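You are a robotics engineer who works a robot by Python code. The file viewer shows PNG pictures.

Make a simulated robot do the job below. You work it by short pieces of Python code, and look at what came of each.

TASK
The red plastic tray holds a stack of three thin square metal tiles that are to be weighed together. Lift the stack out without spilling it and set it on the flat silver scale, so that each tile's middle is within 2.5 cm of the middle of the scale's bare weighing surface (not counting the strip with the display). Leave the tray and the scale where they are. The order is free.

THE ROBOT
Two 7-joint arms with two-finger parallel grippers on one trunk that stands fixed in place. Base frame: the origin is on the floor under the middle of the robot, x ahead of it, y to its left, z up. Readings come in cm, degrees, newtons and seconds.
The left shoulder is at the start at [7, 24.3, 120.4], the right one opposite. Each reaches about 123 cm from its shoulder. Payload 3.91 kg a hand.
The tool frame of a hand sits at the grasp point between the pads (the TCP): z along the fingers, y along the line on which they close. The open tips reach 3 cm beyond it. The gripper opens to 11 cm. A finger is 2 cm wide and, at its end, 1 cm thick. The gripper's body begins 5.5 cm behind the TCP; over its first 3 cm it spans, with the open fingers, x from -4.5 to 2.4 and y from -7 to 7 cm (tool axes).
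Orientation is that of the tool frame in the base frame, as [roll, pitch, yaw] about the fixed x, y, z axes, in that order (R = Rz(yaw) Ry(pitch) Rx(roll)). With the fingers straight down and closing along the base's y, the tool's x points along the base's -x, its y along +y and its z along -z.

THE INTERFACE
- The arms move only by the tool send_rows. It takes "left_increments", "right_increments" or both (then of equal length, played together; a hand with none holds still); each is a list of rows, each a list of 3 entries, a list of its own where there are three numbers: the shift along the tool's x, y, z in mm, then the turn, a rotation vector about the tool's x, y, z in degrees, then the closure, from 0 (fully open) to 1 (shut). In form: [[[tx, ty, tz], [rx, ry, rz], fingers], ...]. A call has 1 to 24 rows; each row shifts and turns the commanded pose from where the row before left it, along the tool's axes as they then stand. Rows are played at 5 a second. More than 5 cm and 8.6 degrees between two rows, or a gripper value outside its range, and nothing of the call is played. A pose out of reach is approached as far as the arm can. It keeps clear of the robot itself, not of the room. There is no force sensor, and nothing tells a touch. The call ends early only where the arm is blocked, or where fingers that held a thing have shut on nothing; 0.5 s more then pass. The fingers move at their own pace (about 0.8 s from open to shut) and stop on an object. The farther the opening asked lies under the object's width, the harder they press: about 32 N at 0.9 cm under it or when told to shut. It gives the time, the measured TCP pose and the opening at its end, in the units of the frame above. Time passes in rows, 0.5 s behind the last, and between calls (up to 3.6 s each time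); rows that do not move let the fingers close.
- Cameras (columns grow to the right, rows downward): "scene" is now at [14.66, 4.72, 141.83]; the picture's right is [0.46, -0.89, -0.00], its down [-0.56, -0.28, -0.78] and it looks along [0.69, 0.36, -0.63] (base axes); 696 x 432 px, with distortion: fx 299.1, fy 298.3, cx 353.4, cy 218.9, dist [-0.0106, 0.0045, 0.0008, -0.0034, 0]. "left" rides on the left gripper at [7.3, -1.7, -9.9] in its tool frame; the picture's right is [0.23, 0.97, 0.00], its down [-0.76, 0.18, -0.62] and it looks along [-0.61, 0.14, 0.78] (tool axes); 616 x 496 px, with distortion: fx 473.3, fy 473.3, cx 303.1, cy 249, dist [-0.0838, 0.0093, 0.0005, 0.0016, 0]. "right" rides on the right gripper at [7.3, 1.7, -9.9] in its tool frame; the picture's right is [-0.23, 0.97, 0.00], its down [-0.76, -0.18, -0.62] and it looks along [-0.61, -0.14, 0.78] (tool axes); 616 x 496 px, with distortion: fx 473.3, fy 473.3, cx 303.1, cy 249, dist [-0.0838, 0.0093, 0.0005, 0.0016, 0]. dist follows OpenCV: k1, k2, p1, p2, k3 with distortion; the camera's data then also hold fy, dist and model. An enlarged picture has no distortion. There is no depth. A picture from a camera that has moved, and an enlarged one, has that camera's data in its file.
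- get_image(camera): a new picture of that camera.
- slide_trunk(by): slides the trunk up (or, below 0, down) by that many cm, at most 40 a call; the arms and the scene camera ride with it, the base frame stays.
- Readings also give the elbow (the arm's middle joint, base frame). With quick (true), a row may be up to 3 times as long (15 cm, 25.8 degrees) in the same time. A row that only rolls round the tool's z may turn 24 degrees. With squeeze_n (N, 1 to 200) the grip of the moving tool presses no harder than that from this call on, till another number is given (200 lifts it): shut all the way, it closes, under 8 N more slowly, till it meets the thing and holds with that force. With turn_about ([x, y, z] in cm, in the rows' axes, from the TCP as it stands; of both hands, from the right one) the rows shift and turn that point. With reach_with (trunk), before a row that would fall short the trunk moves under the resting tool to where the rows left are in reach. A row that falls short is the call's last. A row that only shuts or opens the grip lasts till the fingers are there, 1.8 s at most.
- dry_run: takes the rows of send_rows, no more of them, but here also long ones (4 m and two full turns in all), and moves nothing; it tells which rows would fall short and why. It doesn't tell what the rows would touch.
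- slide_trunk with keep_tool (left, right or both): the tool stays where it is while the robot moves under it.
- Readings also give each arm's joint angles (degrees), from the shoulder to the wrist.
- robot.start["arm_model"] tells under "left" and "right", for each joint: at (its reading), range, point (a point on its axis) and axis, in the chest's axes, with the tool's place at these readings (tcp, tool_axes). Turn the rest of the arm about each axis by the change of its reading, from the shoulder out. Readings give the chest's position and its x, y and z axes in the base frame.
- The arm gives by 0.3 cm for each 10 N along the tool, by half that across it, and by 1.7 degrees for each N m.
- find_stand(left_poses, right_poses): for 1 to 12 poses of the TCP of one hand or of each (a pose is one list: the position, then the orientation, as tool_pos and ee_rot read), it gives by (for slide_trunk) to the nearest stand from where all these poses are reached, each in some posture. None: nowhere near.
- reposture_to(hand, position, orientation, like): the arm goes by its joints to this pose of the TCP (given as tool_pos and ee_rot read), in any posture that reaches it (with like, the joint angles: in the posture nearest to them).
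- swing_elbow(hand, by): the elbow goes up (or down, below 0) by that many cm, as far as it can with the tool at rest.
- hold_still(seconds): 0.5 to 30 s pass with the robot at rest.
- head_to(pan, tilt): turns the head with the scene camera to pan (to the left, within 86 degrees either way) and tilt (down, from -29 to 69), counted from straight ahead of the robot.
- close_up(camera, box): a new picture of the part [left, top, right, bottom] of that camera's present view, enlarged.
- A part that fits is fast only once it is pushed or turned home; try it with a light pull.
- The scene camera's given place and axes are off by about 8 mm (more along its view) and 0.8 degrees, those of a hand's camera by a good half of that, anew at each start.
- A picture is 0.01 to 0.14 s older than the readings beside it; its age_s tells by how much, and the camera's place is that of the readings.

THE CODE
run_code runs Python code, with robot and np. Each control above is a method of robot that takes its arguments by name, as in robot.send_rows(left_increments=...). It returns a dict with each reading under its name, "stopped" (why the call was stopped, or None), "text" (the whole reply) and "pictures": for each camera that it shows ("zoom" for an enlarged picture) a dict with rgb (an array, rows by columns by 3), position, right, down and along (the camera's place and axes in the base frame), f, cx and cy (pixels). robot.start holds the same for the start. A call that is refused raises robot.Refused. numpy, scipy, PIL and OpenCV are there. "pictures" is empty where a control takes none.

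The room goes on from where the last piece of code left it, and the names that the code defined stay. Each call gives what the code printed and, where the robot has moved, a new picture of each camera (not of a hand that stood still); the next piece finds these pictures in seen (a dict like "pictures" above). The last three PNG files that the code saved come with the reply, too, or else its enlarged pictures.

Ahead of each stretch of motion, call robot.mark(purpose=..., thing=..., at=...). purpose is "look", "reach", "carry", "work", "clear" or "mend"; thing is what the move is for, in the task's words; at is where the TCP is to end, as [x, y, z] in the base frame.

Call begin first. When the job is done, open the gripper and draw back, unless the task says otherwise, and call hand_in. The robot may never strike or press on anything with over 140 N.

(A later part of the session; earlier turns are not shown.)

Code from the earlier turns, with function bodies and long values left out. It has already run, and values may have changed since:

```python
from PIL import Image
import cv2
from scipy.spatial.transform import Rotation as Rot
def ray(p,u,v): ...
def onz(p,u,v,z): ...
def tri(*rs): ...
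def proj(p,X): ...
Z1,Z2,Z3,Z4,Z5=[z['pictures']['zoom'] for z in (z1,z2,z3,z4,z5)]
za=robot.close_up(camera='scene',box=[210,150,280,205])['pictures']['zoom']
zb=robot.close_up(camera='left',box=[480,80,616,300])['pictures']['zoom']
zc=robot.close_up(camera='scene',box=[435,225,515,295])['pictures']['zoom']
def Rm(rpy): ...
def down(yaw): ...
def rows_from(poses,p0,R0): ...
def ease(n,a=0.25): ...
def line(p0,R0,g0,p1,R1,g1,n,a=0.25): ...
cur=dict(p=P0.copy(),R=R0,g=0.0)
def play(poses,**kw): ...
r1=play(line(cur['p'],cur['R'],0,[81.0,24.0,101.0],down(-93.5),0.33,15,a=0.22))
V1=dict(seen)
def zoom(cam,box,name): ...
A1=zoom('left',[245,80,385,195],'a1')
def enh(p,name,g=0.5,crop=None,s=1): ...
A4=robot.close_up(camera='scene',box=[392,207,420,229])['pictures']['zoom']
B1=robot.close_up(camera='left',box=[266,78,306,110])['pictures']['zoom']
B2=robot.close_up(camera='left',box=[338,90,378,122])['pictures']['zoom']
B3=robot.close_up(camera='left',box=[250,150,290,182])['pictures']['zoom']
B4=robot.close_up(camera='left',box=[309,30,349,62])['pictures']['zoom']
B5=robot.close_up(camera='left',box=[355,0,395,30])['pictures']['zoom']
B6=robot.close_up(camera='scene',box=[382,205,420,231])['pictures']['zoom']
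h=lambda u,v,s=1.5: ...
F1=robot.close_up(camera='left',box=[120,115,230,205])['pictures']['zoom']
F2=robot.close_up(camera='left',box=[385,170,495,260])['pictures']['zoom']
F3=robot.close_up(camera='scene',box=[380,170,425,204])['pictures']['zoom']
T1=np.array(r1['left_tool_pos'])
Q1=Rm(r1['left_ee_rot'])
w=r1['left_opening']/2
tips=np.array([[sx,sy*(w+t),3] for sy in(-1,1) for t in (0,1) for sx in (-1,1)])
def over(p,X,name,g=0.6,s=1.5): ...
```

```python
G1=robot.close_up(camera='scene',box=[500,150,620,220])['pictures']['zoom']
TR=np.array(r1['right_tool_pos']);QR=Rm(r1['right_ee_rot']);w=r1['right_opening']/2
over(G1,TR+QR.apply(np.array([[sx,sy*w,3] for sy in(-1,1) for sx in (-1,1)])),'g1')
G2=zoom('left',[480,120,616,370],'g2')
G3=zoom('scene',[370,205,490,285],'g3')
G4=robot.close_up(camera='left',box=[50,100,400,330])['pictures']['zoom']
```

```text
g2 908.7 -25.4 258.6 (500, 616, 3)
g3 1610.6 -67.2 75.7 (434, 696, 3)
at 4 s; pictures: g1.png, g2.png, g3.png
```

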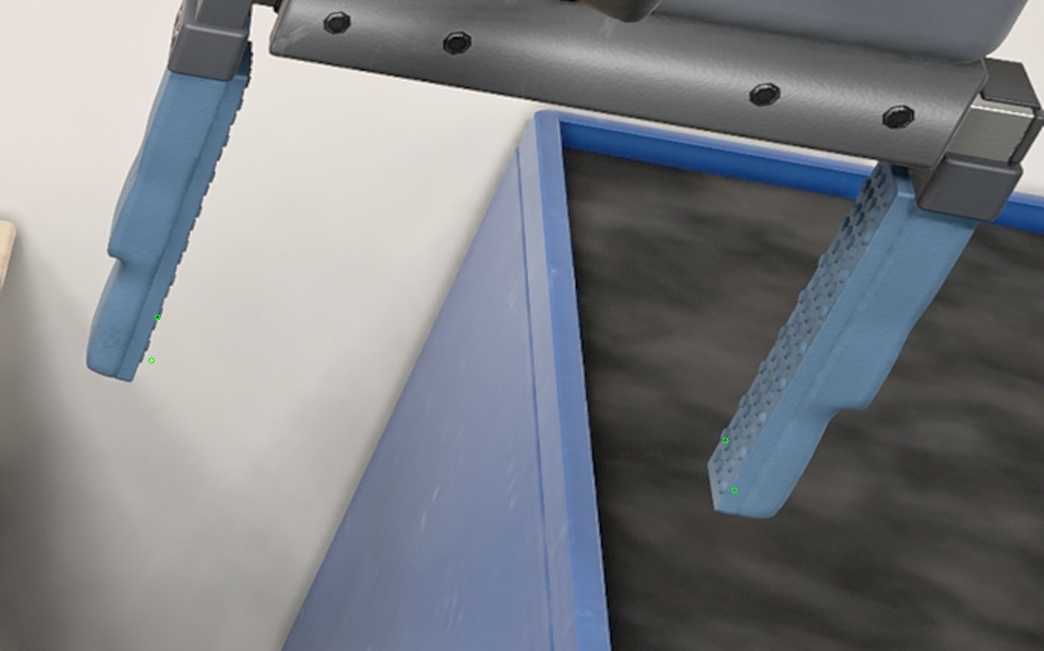

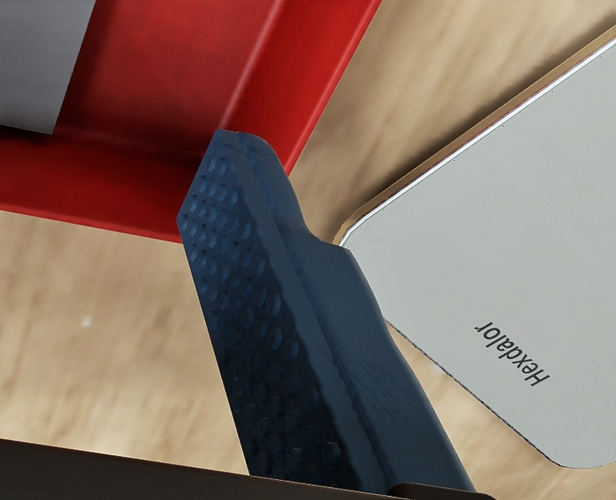

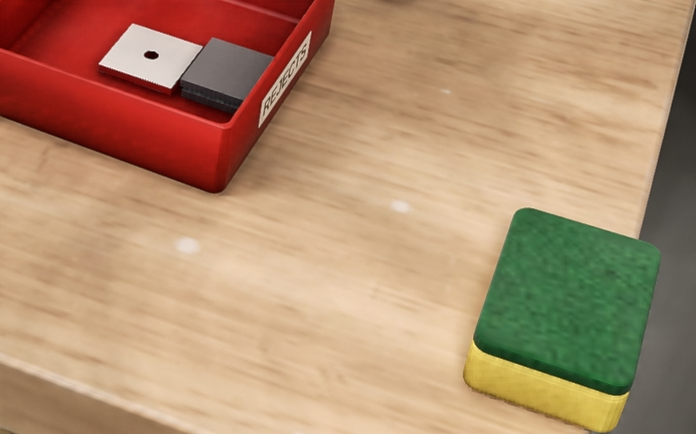

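```python
from scipy.optimize import least_squares
def corr(p,c,dp=np.zeros(3)):
    M=np.stack([p['right'],p['down'],p['along']],1); U,_,Vt=np.linalg.svd(M); M=U@Vt
    M2=M@Rot.from_rotvec(np.radians(c[3:])).as_matrix()
    q=dict(p); q.update(position=np.array(p['position'])+M@c[:3]+dp,right=M2[:,0],down=M2[:,1],along=M2[:,2]); return q
st=robot.start
hands={'L0':(np.array(st['left_tool_pos']),Rm(st['left_ee_rot']),st['left_opening']),'L1':(T1,Q1,r1['left_opening']),'R1':(TR,QR,r1['right_opening'])}
# (camera, view id, picture, uv, point, sigma in native px)
obs=[]
def O(cam,view,p,uv,pt,s=0.4): obs.append((cam,view,p,np.array(uv,float),pt,s))
O('l','L1',F1,h(631,170),('tip','L1',1,-1),.8);O('l','L1',F2,h(364,103),('tip','L1',1,1),.8);O('l','L1',F2,h(186,492),('tip','L1',-1,1),.8)
O('s','S1',F3,h(556,264),('tip','L1',1,1),.2);O('s','S1',F3,h(681,299),('tip','L1',-1,1),.2)
O('l','L0',Z4,(405,230),('tip','L0',1,-1),.8);O('l','L0',Z4,(405,372),('tip','L0',-1,-1),1.5);O('l','L0',zb,(276,260),('tip','L0',1,1),.8);O('l','L0',zb,(222,361),('tip','L0',-1,1),.8)
O('s','S1',G1,h(132,383),('tip','R1',1,1),.3);O('s','S1',G1,h(715,511),('tip','R1',1,-1),.3);O('s','S1',G1,h(708,464),('tip','R1',-1,-1),.4)
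N={'nl':(-1,1),'fl':(1,1),'fr':(1,-1),'nr':(-1,-1),'c':(0,0)}
def TL(cam,view,p,uv,t,c,top=1,s=None): O(cam,view,p,uv,('tile',t,*N[c],top),s or (.15 if cam=='s' else .4))
TL('s','S1',A4,h(365,361),'A','nl');TL('l','L1',B1,h(356,346),'A','nl')
TL('s','S1',A4,h(364,392),'A','nl',0);TL('l','L1',B1,h(362,270),'A','nl',0)
TL('s','S1',A4,h(370,405),'B','nl');TL('l','L1',B1,h(258,330),'B','nl')
TL('s','S1',A4,h(369,436),'B','nl',0);TL('l','L1',B1,h(266,259),'B','nl',0)
TL('s','S1',A4,h(503,181),'A','fl');TL('l','L1',B2,h(661,503),'A','fl')
TL('l','L1',A1,(430,456),'A','fr');TL('l','L1',B3,h(364,452),'A','nr');TL('l','L1',B3,h(283,403),'B','nr')
TL('s','S1',A4,h(327,402),'H','nr');TL('l','L1',B1,h(220,78),'H','nr');TL('s','S1',A4,h(325,432),'H','nr',0)
TL('s','S1',A4,h(463,218),'H','fr');TL('l','L1',B2,h(507,238),'H','fr')
TL('s','S1',A4,h(159,120),'H','fl');TL('l','L1',B5,h(748,265),'H','fl');TL('s','S1',A4,h(11,297),'H','nl')
TL('s','S1',A4,h(239,257),'H','c');TL('l','L1',B4,h(463,394),'H','c')
TL('l','L0',Z4,(30,214),'H','nl',s=.6);TL('l','L0',Z4,(44,320),'H','fl',s=.6)
for c,uv in dict(nl=(101,227),fl=(186,127),fr=(361,184),nr=(284,289)).items(): TL('s','S0',Z3,uv,'H',c)
TL('s','S0',Z3,(306,266),'A','nl');TL('s','S0',Z3,(386,161),'A','fl')
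par={'s':np.zeros(6),'l':np.zeros(6),'zt':np.array([87.5]),'zf':np.array([87.8]),'w':np.array([4.4]),'t':np.array([.5]),
 'A':np.array([82,20.7,-3.]),'B':np.array([81.8,20.5,-3.]),'H':np.array([81.9,25.5,-3.]),'f':np.array([.95,.05,3.0])}
pri={'s':(np.zeros(6),np.array([.5,.5,.8,.5,.5,.5])),'l':(np.zeros(6),np.array([.3,.3,.45,.3,.3,.3])),'f':(np.array([.95,.04,3.]),np.array([.05,.04,.03]))}
for v in ('L0','L1','S0','S1','R1'): par['d'+v]=np.zeros(6); pri['d'+v]=(np.zeros(6),np.array([.04]*3+[.08]*3))
def mark(name,table,*os):
    X,_=tri(*[ray(p,*uv) for cam,v,p,uv,s in os]); par[name]=X[:2].copy() if table else X
    for cam,v,p,uv,s in os: O(cam,v,p,uv,('pt',name),s)
mark('m1',1,('s','S0',za,(449,391),.3),('l','L0',zb,(211,88),1))
mark('m2',1,('s','S0',za,(361,374),.3),('l','L0',zb,(314,99),1))
mark('m3',1,('s','S0',za,(217,104),.3),('l','L0',zb,(585,455),1))
mark('m4',0,('s','S0',za,(246,180),.2),('l','L0',zb,(522,349),.6))
mark('m5',1,('s','S1',G3,(187,245),.3),('l','L1',V1['left'],(84,133),1))
mark('m6',1,('s','S1',G3,(400,206),.3),('s','S0',zc,(132,112),.3),('l','L1',V1['left'],(211,266),1))
mark('m7',1,('s','S1',G3,(446,91),.3),('l','L1',G2,(86,322),1))
mark('m8',0,('s','S0',Z1,(133,226),.4),('l','L0',Z4,(127,137),1.5))
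def hand(P,v):
    T,Q,o=hands[v]; d=P['d'+v]; return T+d[:3],Rot.from_rotvec(np.radians(d[3:]))*Q,o
def point(P,pt):
    if pt[0]=='tip':
        T,Q,o=hand(P,pt[1]); f=P['f']; return T+Q.apply([pt[2]*f[0],pt[3]*(o/2+f[1]),f[2]])
    if pt[0]=='tile':
        x,y,a=P[pt[1]]; z=P['zf'][0]+P['t'][0]*(pt[4]+{'A':1,'A2':2,'B2':1}.get(pt[1],0))
        return np.array([x,y,z])+Rot.from_euler('z',a,degrees=True).apply([pt[2]*P['w'][0]/2,pt[3]*P['w'][0]/2,0])
    X=P[pt[1]]; return X if len(X)==3 else np.r_[X,P['zt']]
def camc(P,cam,v,p):
    q=corr(p,P[cam]); d=P.get('d'+v,np.zeros(6)); r=Rot.from_rotvec(np.radians(d[3:]))
    c=hands[v][0] if v in hands else q['position']
    q.update(position=c+d[:3]+r.apply(q['position']-c),right=r.apply(q['right']),down=r.apply(q['down']),along=r.apply(q['along'])); return q
def solve(show=('s','l','zt','zf','w','t','A','B','H','f')):
    keys=list(par); idx=np.cumsum([0]+[len(par[k]) for k in keys])
    un=lambda x:{k:x[idx[i]:idx[i+1]] for i,k in enumerate(keys)}
    def res(x):
        P=un(x); r=[]
        for cam,v,p,uv,pt,s in obs:
            r.append((proj(camc(P,cam,v,p),point(P,pt))[0]-uv)/(s*p['f']/(299.1 if cam=='s' else 473.3)))
        for k,(m,s) in pri.items(): r.append((P[k]-m)/s)
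        return np.concatenate(r)
    sol=least_squares(res,np.concatenate([par[k] for k in keys]).astype(float),max_nfev=12)
    P=un(sol.x); sd=un(np.sqrt(np.diag(np.linalg.pinv(sol.jac.T@sol.jac))))
    print('rms',np.sqrt(np.mean(sol.fun**2)),'max',np.abs(sol.fun).max())
    for k in show: print(k,P[k],'+-',sd[k])
    par.update(P); return P
P=solve()
```

```text
rms 0.436092285793691 max 1.4625556812982161
s [-0.04 -0.03 -0.82  0.59 -0.12  0.24] +- [0.22 0.21 0.13 0.15 0.14 0.12]
l [-0.13 -0.05 -0.53 -0.21 -0.28  0.21] +- [0.04 0.04 0.06 0.14 0.14 0.09]
zt [88.03] +- [0.09]
zf [88.41] +- [0.08]
w [4.28] +- [0.01]
t [0.48] +- [0.02]
A [81.74 21.21 -3.38] +- [0.05 0.04 0.21]
B [81.52 21.03 -3.45] +- [0.05 0.04 0.36]
H [81.62 25.83 -3.39] +- [0.04 0.04 0.2 ]
f [0.98 0.08 3.  ] +- [0.01 0.02 0.03]
at 4 s; pictures: none, as the robot has not moved
```

```python
def bez(ctrl,R0,g0,R1,g1,n,a=0.3):
    from math import comb
    C=np.array(ctrl,float);k=len(C)-1;t=np.linspace(0,1,400)
    X=sum(comb(k,i)*((t**i*(1-t)**(k-i))[:,None])*C[i] for i in range(k+1))
    L=np.r_[0,np.cumsum(np.linalg.norm(np.diff(X,axis=0),axis=1))];L/=L[-1]
    rv=(R0.inv()*R1).as_rotvec()
    return [(np.array([np.interp(s,L,X[:,j]) for j in range(3)]),R0*Rot.from_rotvec(rv*s),g0+(g1-g0)*s) for s in ease(n,a)]
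robot.mark(purpose='reach',thing='the two stacked metal tiles',at=[81.63,21.12,91.5])
tgt=np.array([81.67,21.18,91.8])
r2=play(bez([cur['p'],[tgt[0],tgt[1],97.5],[tgt[0],tgt[1],96],tgt],cur['R'],cur['g'],down(-93.4),0.45,8))
```

```text
clock: 6.0
left_tool_pos: [81.57, 21.14, 91.98]
left_ee_rot: [-179.9, -0.1, 86.5]
left_opening: 6.21
left_joint angles: [70.8, 42.6, -72.4, 98.1, 76.0, -95.8, -41.0]
left_elbow: [47.37, 58.23, 107.41]
right_tool_pos: [72.02, -6.87, 114.14]
right_ee_rot: [-179.8, -0.1, -179.9]
right_opening: 10.98
right_joint angles: [78.3, 30.8, -60.1, 107.9, 86.7, -115.6, 73.6]
right_elbow: [54.47, -49.22, 112.55]
left joints allow a turn about the tool's z of: [130.0, -220.0]
trunk travel left (down, up): [-64.9, 29.1]
chest position: [1.45, 0.13, 120.32]
chest axes: [[0.9999, -0.0001, -0.0107], [0.0001, 1.0, -0.001], [0.0107, 0.001, 0.9999]]
head pan, tilt: [27.2, 38.2]
cmd [81.67 21.18 91.8 ] [-180.     0.    86.6]
at 6 s; pictures: scene, left
```

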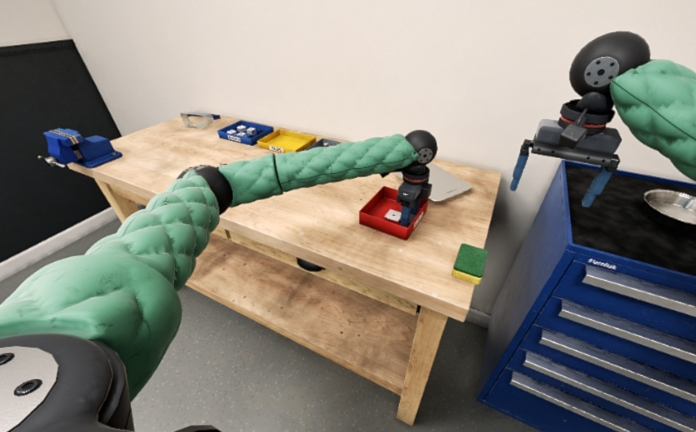

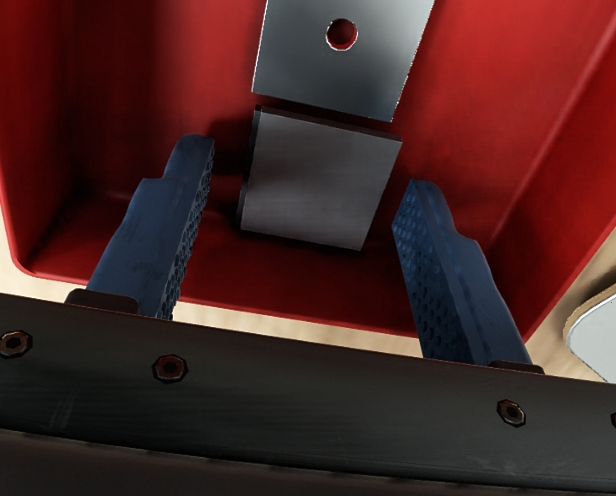

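```python
V2=dict(seen)
def addhand(v,r):
    hands[v]=(np.array(r['left_tool_pos']),Rm(r['left_ee_rot']),r['left_opening'])
    for k in (v,'S'+v[1:]): par['d'+k]=np.zeros(6); pri['d'+k]=(np.zeros(6),np.array([.04]*3+[.08]*3))
addhand('L2',r2)
C1=robot.close_up(camera='left',box=[190,70,430,265])['pictures']['zoom']
C2=robot.close_up(camera='scene',box=[380,198,428,234])['pictures']['zoom']
def model(v,tiles=('A','B','H')):
    return np.array([point(par,('tile',t,*N[c],1)) for t in tiles for c in ('nl','fl','fr','nr')]+[point(par,('tip',v,a,b)) for a in(-1,1) for b in (-1,1)])
over(camc(par,'l','L2',C1),model('L2'),'c1',0.5,2)
over(camc(par,'s','S2',C2),model('L2'),'c2',0.5,2)
print(proj(camc(par,'l','L2',C1),model('L2'))*2+.5)
```

```text
[[ 365.    223.69]
 [1083.66  378.08]
 [ 869.98  930.09]
 [ 260.25  820.95]
 [ 330.97  214.5 ]
 [1027.74  365.11]
 [ 827.7   903.91]
 [ 233.77  796.32]
 [ 453.49 -777.35]
 [1322.27 -538.61]
 [1026.93  279.15]
 [ 312.34  121.68]
 [ 104.8   620.09]
 [1031.81  796.  ]
 [ 137.3   348.46]
 [1134.94  553.98]]
at 6 s; pictures: c1.png, c2.png
```

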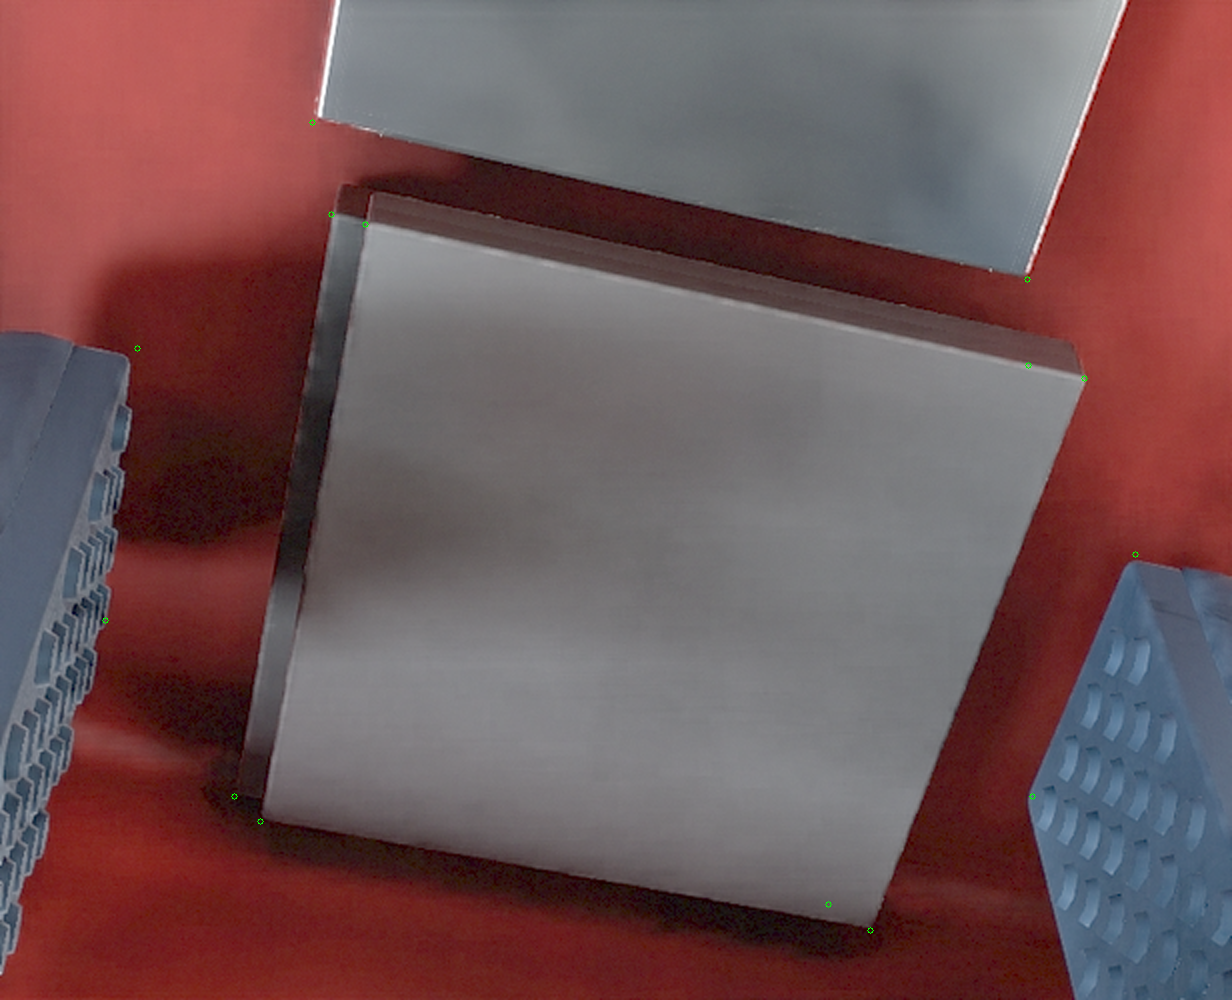

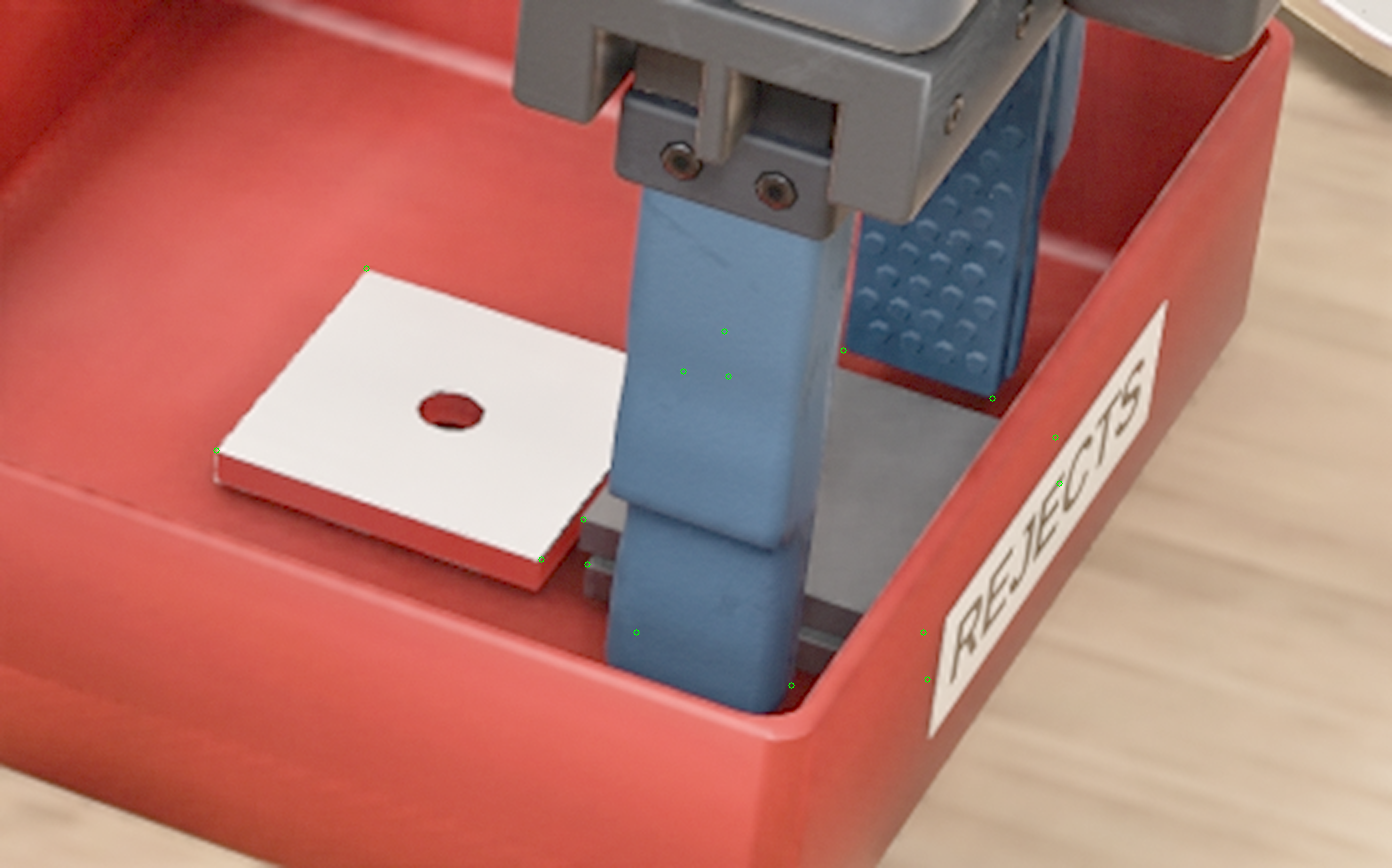

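```python
R=cur['R'];p=cur['p'];q=p+[0.05,0,-0.48]
r3=play([(p+(q-p)*.7,R,.47),(q,R,.5),(q,R,.55),(q,R,1.0)],squeeze_n=32)
D1=robot.close_up(camera='left',box=[190,70,430,265])['pictures']['zoom'];enh(D1,'d1',.5,s=1.5)
D2=robot.close_up(camera='scene',box=[380,198,428,234])['pictures']['zoom'];enh(D2,'d2',.5,s=1.5)
```

```text
clock: 7.6
left_tool_pos: [81.43, 21.26, 91.43]
left_ee_rot: [-179.8, 0.0, 86.4]
left_opening: 4.21
left_joint angles: [70.4, 42.6, -72.5, 97.9, 75.9, -95.5, -41.3]
left_elbow: [47.21, 58.39, 107.22]
right_tool_pos: [72.01, -6.87, 114.15]
right_ee_rot: [-179.8, -0.1, -179.9]
right_opening: 10.98
right_joint angles: [78.3, 30.8, -60.1, 107.9, 86.7, -115.6, 73.6]
right_elbow: [54.47, -49.22, 112.55]
left joints allow a turn about the tool's z of: [130.0, -220.0]
trunk travel left (down, up): [-64.9, 29.1]
chest position: [1.43, 0.12, 120.32]
chest axes: [[0.9999, 0.0, -0.0105], [0.0, 1.0, -0.0009], [0.0105, 0.0009, 0.9999]]
head pan, tilt: [27.2, 38.2]
cmd [81.72 21.18 91.32] [-180.     0.    86.6]
at 8 s; pictures: scene, left, d1.png, d2.png
```

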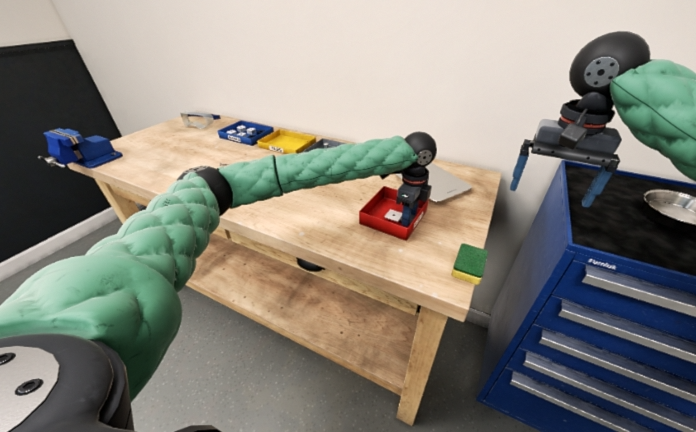

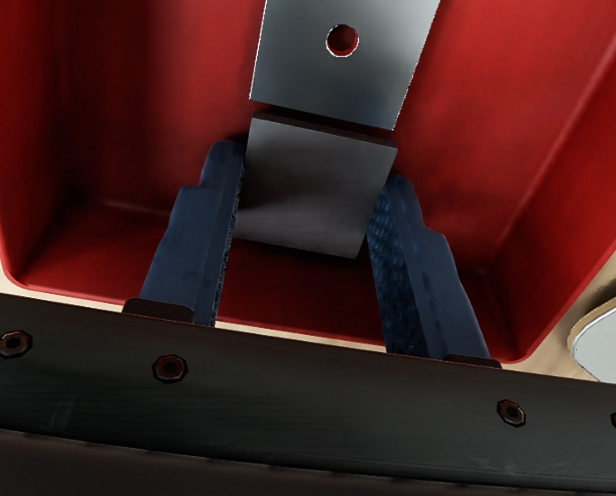

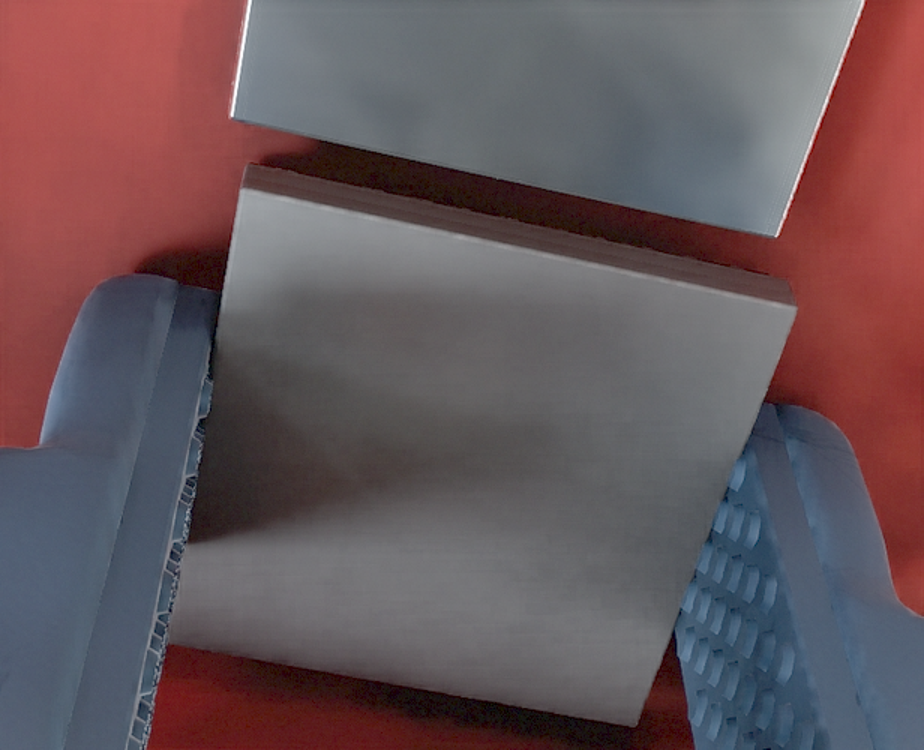

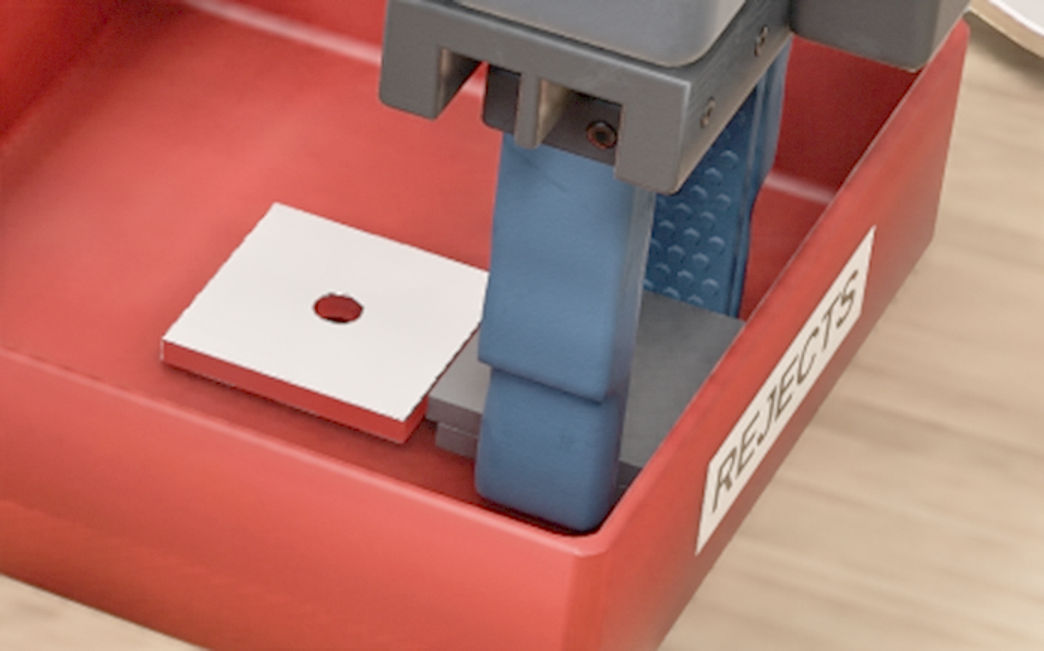

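```python
robot.mark(purpose='carry',thing='the two stacked metal tiles, onto the third tile',at=[81.62,25.95,91.92])
p=cur['p'];R=cur['R'];tgt=np.array([81.78,25.92,92.2])
r4=play(bez([p,p+[0,0.1,3.0],tgt+[0,-0.6,1.7],tgt],R,1,R,1,8))
D1=robot.close_up(camera='left',box=[170,70,450,330])['pictures']['zoom'];enh(D1,'d1',.5,s=1.5)
D2=robot.close_up(camera='scene',box=[374,196,428,236])['pictures']['zoom'];enh(D2,'d2',.5,s=1.5)
```

```text
clock: 9.6
left_tool_pos: [81.53, 25.92, 92.44]
left_ee_rot: [179.9, -0.1, 86.5]
left_opening: 4.21
left_joint angles: [70.2, 46.3, -71.2, 98.2, 76.4, -95.6, -44.6]
left_elbow: [44.86, 61.0, 108.01]
right_tool_pos: [72.03, -6.86, 114.13]
right_ee_rot: [-179.8, -0.1, -179.9]
right_opening: 10.98
right_joint angles: [78.3, 30.9, -60.1, 107.9, 86.7, -115.5, 73.5]
right_elbow: [54.47, -49.22, 112.55]
left joints allow a turn about the tool's z of: [120.0, -220.0]
trunk travel left (down, up): [-64.9, 29.1]
chest position: [1.44, 0.16, 120.32]
chest axes: [[0.9999, 0.0, -0.0107], [0.0, 1.0, -0.0013], [0.0107, 0.0013, 0.9999]]
head pan, tilt: [27.2, 38.2]
cmd [81.78 25.92 92.2 ] [-180.     0.    86.6]
at 10 s; pictures: scene, left, d1.png, d2.png
```

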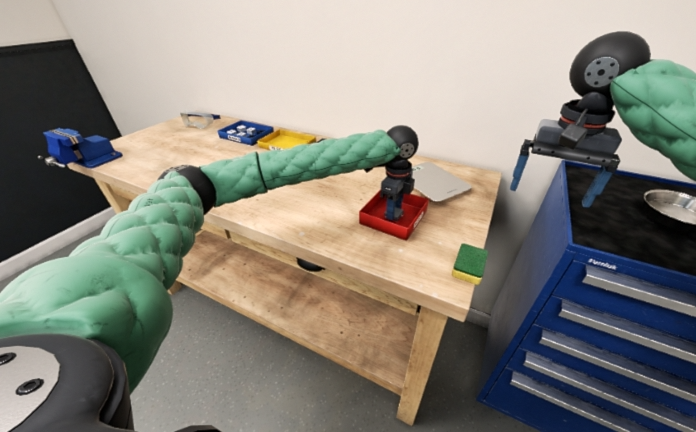

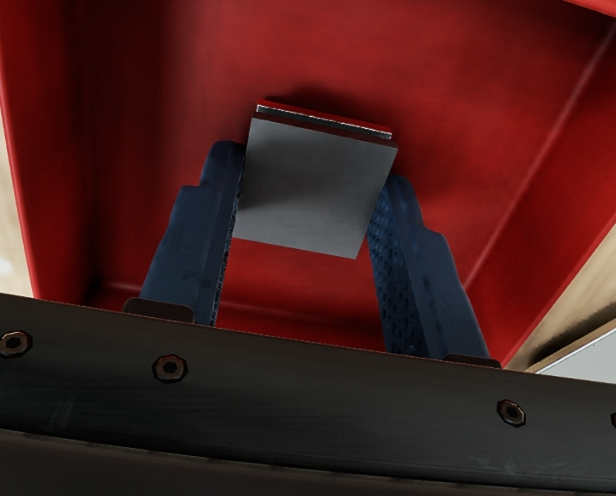

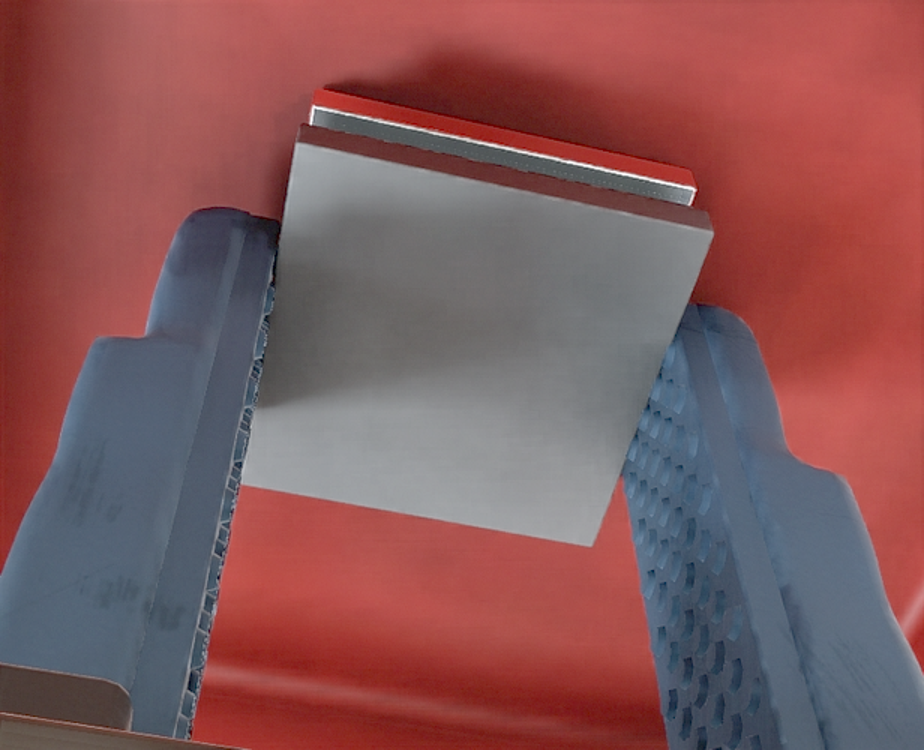

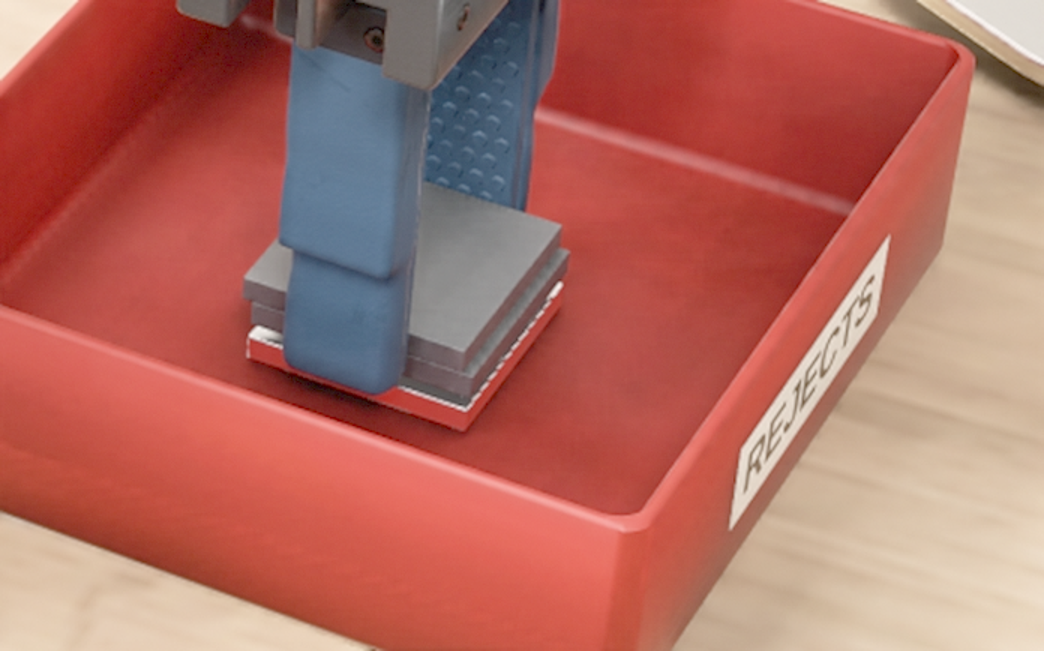

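```python
p=cur['p'];R=cur['R'];a=np.array([81.84,25.92,91.75]);b=np.array([81.86,25.88,91.31])
r5=play([(p+(a-p)*.65,R,1),(a,R,1)])
robot.mark(purpose='reach',thing='stack of three metal tiles',at=[81.62,25.88,91.45])
r6=play([(a,R,.52),(a+(b-a)*.7,R,.52),(b,R,.52),(b,R,.52),(b,R,1.0)],squeeze_n=40)
D1=robot.close_up(camera='left',box=[170,70,450,330])['pictures']['zoom'];enh(D1,'d1',.5,s=1.5)
D2=robot.close_up(camera='scene',box=[374,196,428,236])['pictures']['zoom'];enh(D2,'d2',.5,s=1.5)
K1=robot.close_up(camera='scene',box=[392,155,480,210])['pictures']['zoom'];enh(Z2,'k1',1,s=2)
```

```text
clock: 10.4
left_tool_pos: [81.76, 25.92, 92.01]
left_ee_rot: [179.9, -0.1, 86.5]
left_opening: 4.21
left_joint angles: [70.0, 46.2, -71.3, 97.9, 76.3, -95.3, -44.7]
left_elbow: [45.01, 60.61, 107.88]
right_tool_pos: [72.0, -6.88, 114.16]
right_ee_rot: [-179.8, -0.1, -179.9]
right_opening: 10.98
right_joint angles: [78.3, 30.9, -60.1, 107.9, 86.7, -115.5, 73.5]
right_elbow: [54.38, -49.19, 112.52]
left joints allow a turn about the tool's z of: [120.0, -220.0]
trunk travel left (down, up): [-64.9, 29.1]
chest position: [1.41, 0.15, 120.33]
chest axes: [[0.9999, 0.0, -0.0103], [0.0, 1.0, -0.0011], [0.0103, 0.0011, 0.9999]]
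head pan, tilt: [27.2, 38.2]
cmd [81.84 25.92 91.75] [-180.     0.    86.6]
clock: 12.7
left_tool_pos: [81.7, 25.9, 91.58]
left_ee_rot: [-179.9, 0.1, 86.5]
left_opening: 4.25
left_joint angles: [69.6, 46.0, -71.3, 97.7, 76.2, -95.1, -44.9]
left_elbow: [44.89, 60.65, 107.66]
right_tool_pos: [72.02, -6.86, 114.14]
right_ee_rot: [-179.8, -0.1, -179.9]
right_opening: 10.98
right_joint angles: [78.3, 30.9, -60.1, 107.9, 86.7, -115.6, 73.5]
right_elbow: [54.49, -49.07, 112.73]
left joints allow a turn about the tool's z of: [120.0, -220.0]
trunk travel left (down, up): [-64.9, 29.1]
chest position: [1.43, 0.16, 120.32]
chest axes: [[0.9999, 0.0, -0.0106], [0.0, 1.0, -0.0012], [0.0106, 0.0012, 0.9999]]
head pan, tilt: [27.2, 38.2]
cmd [81.86 25.88 91.31] [-180.     0.    86.6]
at 13 s; pictures: scene, left, d1.png, d2.png, k1.png
```

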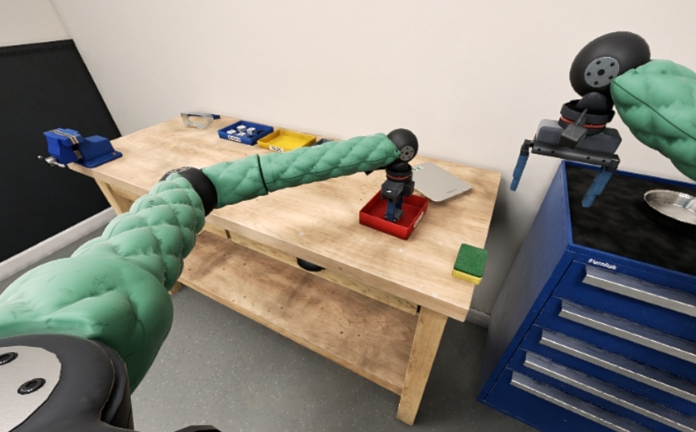

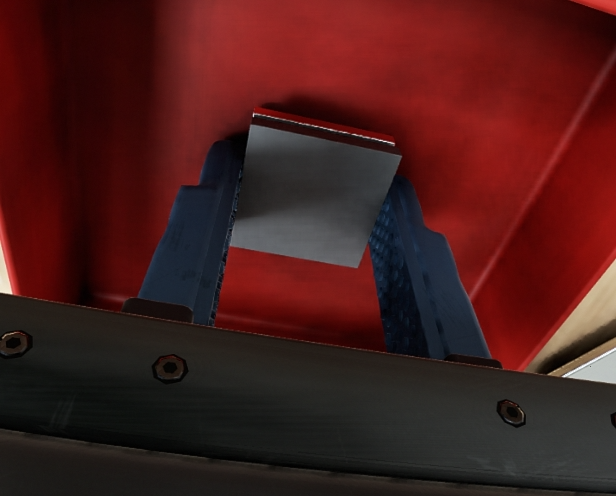

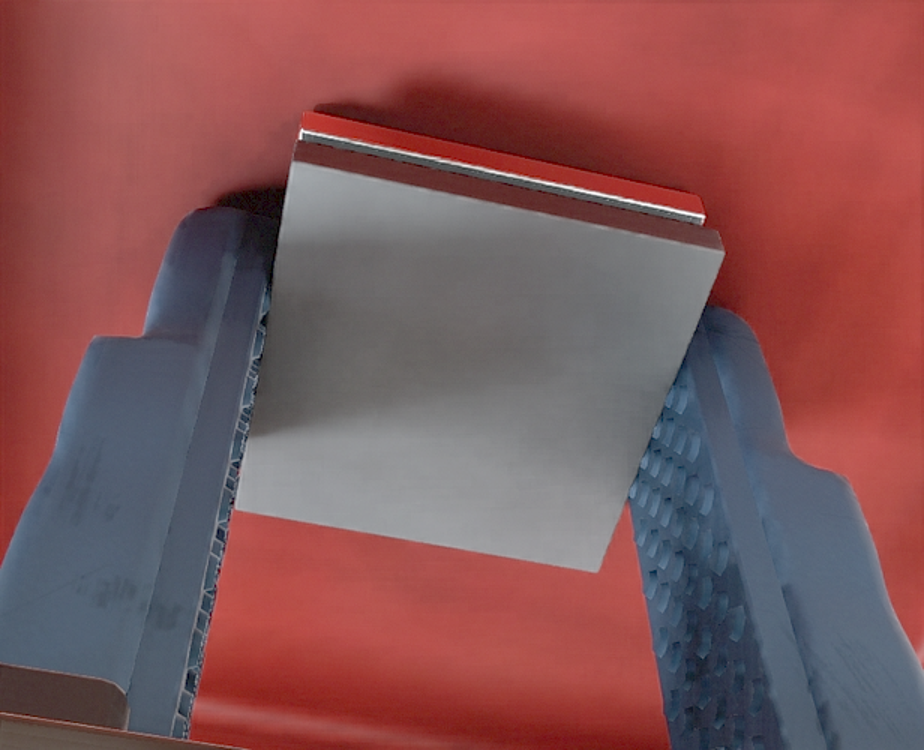

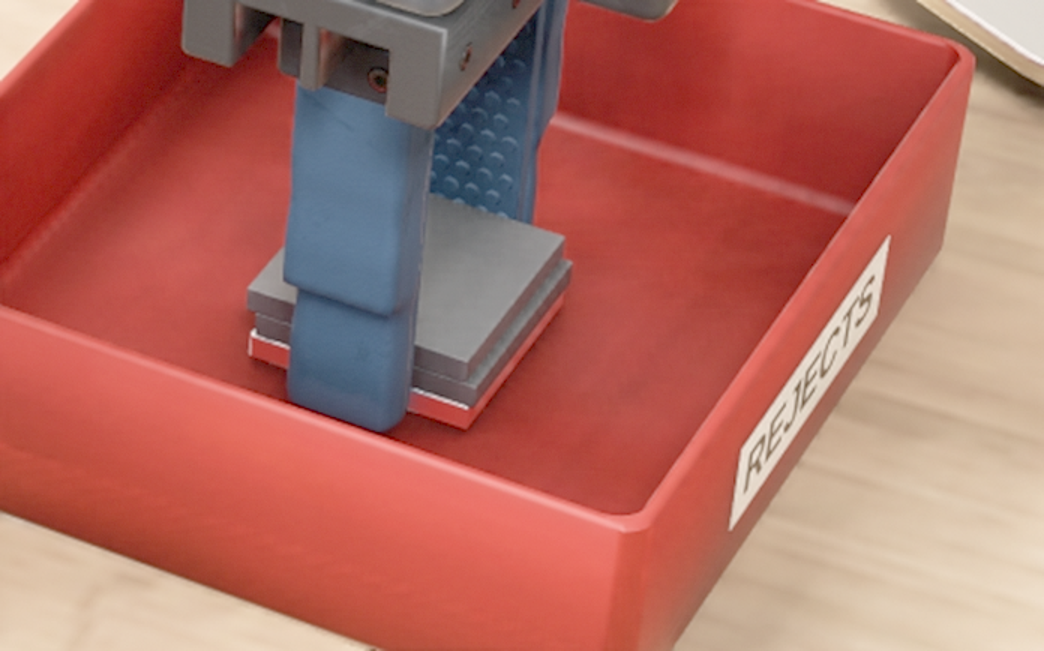

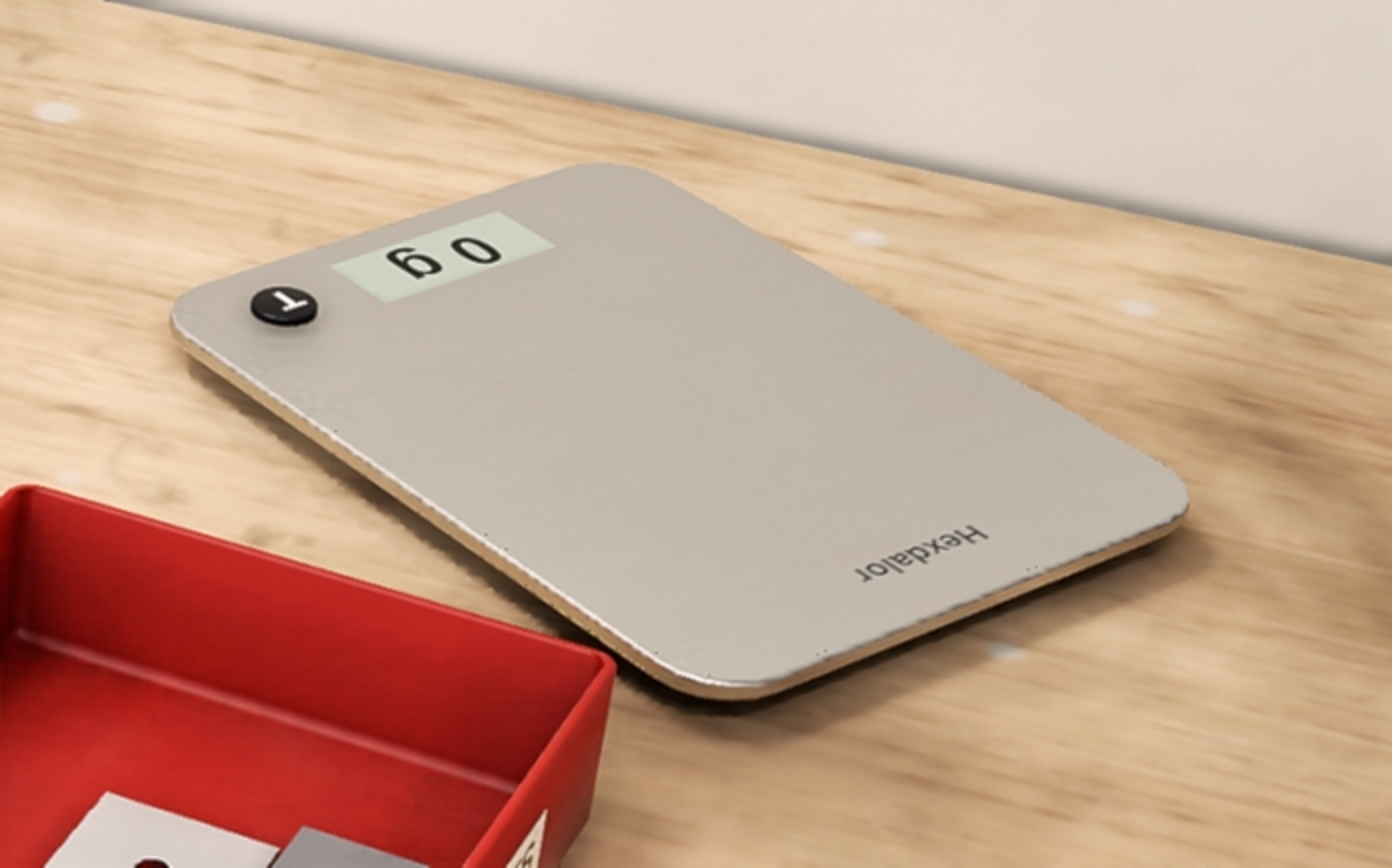

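```python
cs=camc(par,'s','S0',Z2);cl=camc(par,'l','L1',G2)
def ortho(p,z,x0,x1,y0,y1,s=30):
    ys,xs=np.meshgrid(np.arange(y1,y0,-1/s),np.arange(x1,x0,-1/s))
    X=np.stack([xs.ravel(),ys.ravel(),np.full(xs.size,z)],1)-p['position']
    d=X@p['along'];u=p['f']*(X@p['right'])/d+p['cx'];v=p['f']*(X@p['down'])/d+p['cy']
    return cv2.remap(p['rgb'],u.reshape(xs.shape).astype('f4'),v.reshape(xs.shape).astype('f4'),cv2.INTER_CUBIC)
print(tri(ray(cs,*h(988,535,2)),ray(cl,549,376)),tri(ray(cs,*h(857,572,2)),ray(cl,476,327)))
for z in np.arange(88.9,89.9,.1):
    a_,b_=[cv2.GaussianBlur(ortho(c,z,96.6,102,11.5,15.8).mean(2),(0,0),1.5) for c in (cs,cl)]
    print(round(z,2),round(np.corrcoef(a_.ravel(),b_.ravel())[0,1],3))
zs=89.4
E=lambda *uv:[onz(cs,*h(*q,2),zs)[:2] for q in uv]
edges=[E((220,279),(560,169)),E((680,186),(1150,456)),E((1150,527),(790,672)),E((640,658),(210,354))]
def X2(e,f):
    t=np.linalg.solve(np.stack([e[1]-e[0],f[0]-f[1]],1),f[0]-e[0]);return e[0]+t[0]*(e[1]-e[0])
C=np.array([X2(edges[i],edges[(i+1)%4]) for i in range(4)]);print(C,np.linalg.norm(np.roll(C,-1,0)-C,axis=1),C.mean(0))
ax=(C[0]+C[3]-C[1]-C[2]);Ls=np.linalg.norm(ax)/2;ax/=np.linalg.norm(ax)
d=[(q-C.mean(0))@ax for q in E((386,303),(555,246),(331,265),(501,211))];print(ax,Ls,d)
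mid=C.mean(0)+ax*((np.mean(d[:2])-0.4)-Ls/2)/2;print('mid',mid)
Image.fromarray(ortho(cs,zs,88,120,4,38,20)).save('o.png')
```

```text
(array([103.02,  12.2 ,  89.34]), [0.02, 0.02]) (array([98.68, 14.54, 90.09]), [0.04, 0.04])
88.9 0.12
89.0 0.174
89.1 0.244
89.2 0.312
89.3 0.356
89.4 0.386
89.5 0.462
89.6 0.559
89.7 0.654
89.8 0.755
[[118.9   25.97]
 [107.31   7.33]
 [ 92.66  16.44]
 [104.4   34.98]] [21.94 17.25 21.94 17.06] [105.82  21.18]
[0.53 0.85] 21.941344048382344 [np.float64(7.565992967841929), np.float64(7.618192792753528), np.float64(9.987234135350956), np.float64(9.946491245005786)]
mid [104.81  19.58]
at 13 s; pictures: o.png
```

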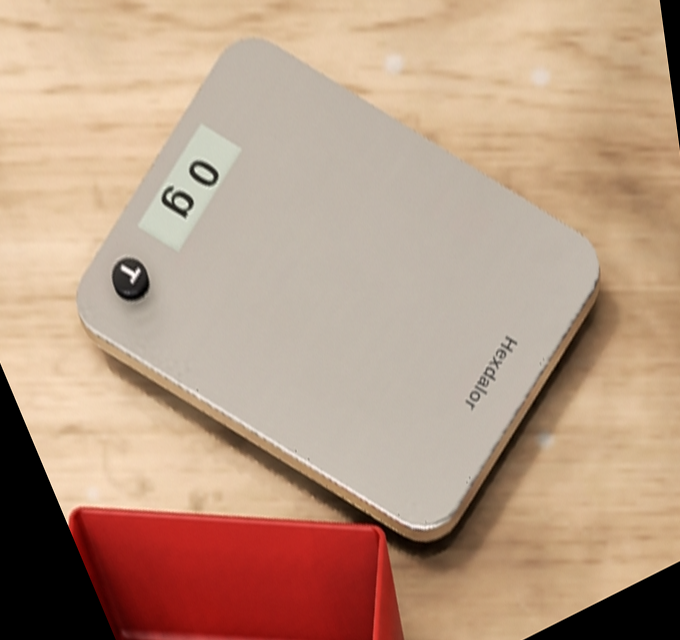

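```python
best=[]
for z in np.arange(89.6,90.5,.05):
    a_,b_=[cv2.GaussianBlur(ortho(c,z,98.3,102.5,11.5,15).mean(2),(0,0),1.2) for c in (cs,cl)]
    best.append((round(float(np.corrcoef(a_.ravel(),b_.ravel())[0,1]),3),round(float(z),2)))
print(best);zs=max(best)[1]
edges=[E((220,279),(560,169)),E((680,186),(1150,456)),E((1150,527),(790,672)),E((640,658),(210,354))]
C=np.array([X2(edges[i],edges[(i+1)%4]) for i in range(4)]);print(C,np.linalg.norm(np.roll(C,-1,0)-C,axis=1),C.mean(0))
ax=(C[0]+C[3]-C[1]-C[2]);Ls=np.linalg.norm(ax)/2;ax/=np.linalg.norm(ax)
d=[(q-C.mean(0))@ax for q in E((386,303),(555,246))]
mid=C.mean(0)+ax*((np.mean(d)-0.6)-Ls/2)/2;print('mid',mid,zs)
print('rim',par['m8'])
p=cur['p'];R=cur['R'];tgt=np.array([mid[0]+.15,mid[1]+.05,zs+3.18+0.9])
path=bez([p,p+[0,0,9],p+[0,0,11],tgt+[-3,1,7],tgt+[0,0,4],tgt],R,1,R,1,18)
print(np.array([q[0] for q in path]))
print(robot.dry_run(left_increments=rows_from(path,p,R))['text'])
```

```text
[(0.195, 89.6), (0.27, 89.65), (0.35, 89.7), (0.461, 89.75), (0.594, 89.8), (0.638, 89.85), (0.559, 89.9), (0.452, 89.95), (0.367, 90.0), (0.285, 90.05), (0.208, 90.1), (0.127, 90.15), (0.032, 90.2), (-0.051, 90.25), (-0.099, 90.3), (-0.122, 90.35), (-0.131, 90.4), (-0.13, 90.45), (-0.125, 90.5)]
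[[118.01  25.79]
 [106.52   7.31]
 [ 91.99  16.34]
 [103.63  34.72]] [21.76 17.11 21.75 16.92] [105.04  21.04]
mid [103.99  19.36] 89.85
rim [74.39 33.58 92.4 ]
[[ 81.86  25.88  91.55]
 [ 81.86  25.88  92.25]
 [ 81.88  25.87  93.44]
 [ 82.02  25.84  95.08]
 [ 82.59  25.67  97.11]
 [ 84.21  25.21  98.94]
 [ 86.48  24.56  99.88]
 [ 88.9   23.87 100.26]
 [ 91.35  23.16 100.31]
 [ 93.79  22.46 100.13]
 [ 96.22  21.76  99.74]
 [ 98.6   21.07  99.15]
 [100.86  20.4   98.28]
 [102.6   19.88  97.19]
 [103.65  19.57  95.97]
 [104.06  19.44  94.87]
 [104.14  19.42  94.17]
 [104.14  19.41  93.93]]
every row is in reach
at 13 s; pictures: scene
```

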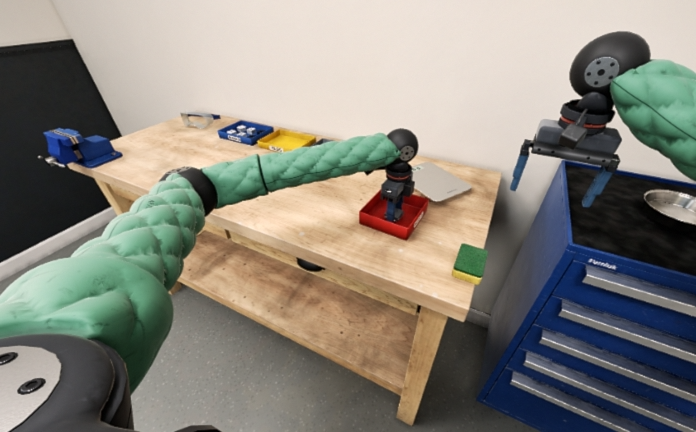

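```python
robot.mark(purpose='carry',thing='stack of three metal tiles, to the scale',at=[104.0,19.4,93.03])
p=cur['p'];R=cur['R']
r7=play(line(p,R,1,p+[0,0,2.0],R,1,3,a=.4))
D2=robot.close_up(camera='scene',box=[374,192,428,232])['pictures']['zoom'];enh(D2,'d2',.5,s=1.5)
```

```text
clock: 13.8
left_tool_pos: [81.71, 25.73, 93.44]
left_ee_rot: [-179.9, 0.1, 86.6]
left_opening: 4.29
left_joint angles: [71.0, 46.2, -71.3, 98.0, 77.3, -96.0, -44.6]
left_elbow: [45.42, 60.78, 108.08]
right_tool_pos: [72.02, -6.86, 114.14]
right_ee_rot: [-179.8, -0.1, -179.9]
right_opening: 10.98
right_joint angles: [78.3, 30.9, -60.1, 107.9, 86.6, -115.5, 73.5]
right_elbow: [54.45, -49.15, 112.45]
left joints allow a turn about the tool's z of: [120.0, -220.0]
trunk travel left (down, up): [-64.9, 29.1]
chest position: [1.34, 0.16, 120.42]
chest axes: [[0.9999, 0.0, -0.0105], [0.0, 1.0, -0.0012], [0.0105, 0.0012, 0.9999]]
head pan, tilt: [27.2, 38.2]
cmd [81.86 25.88 93.31] [-180.     0.    86.6]
at 14 s; pictures: scene, left, d2.png
```

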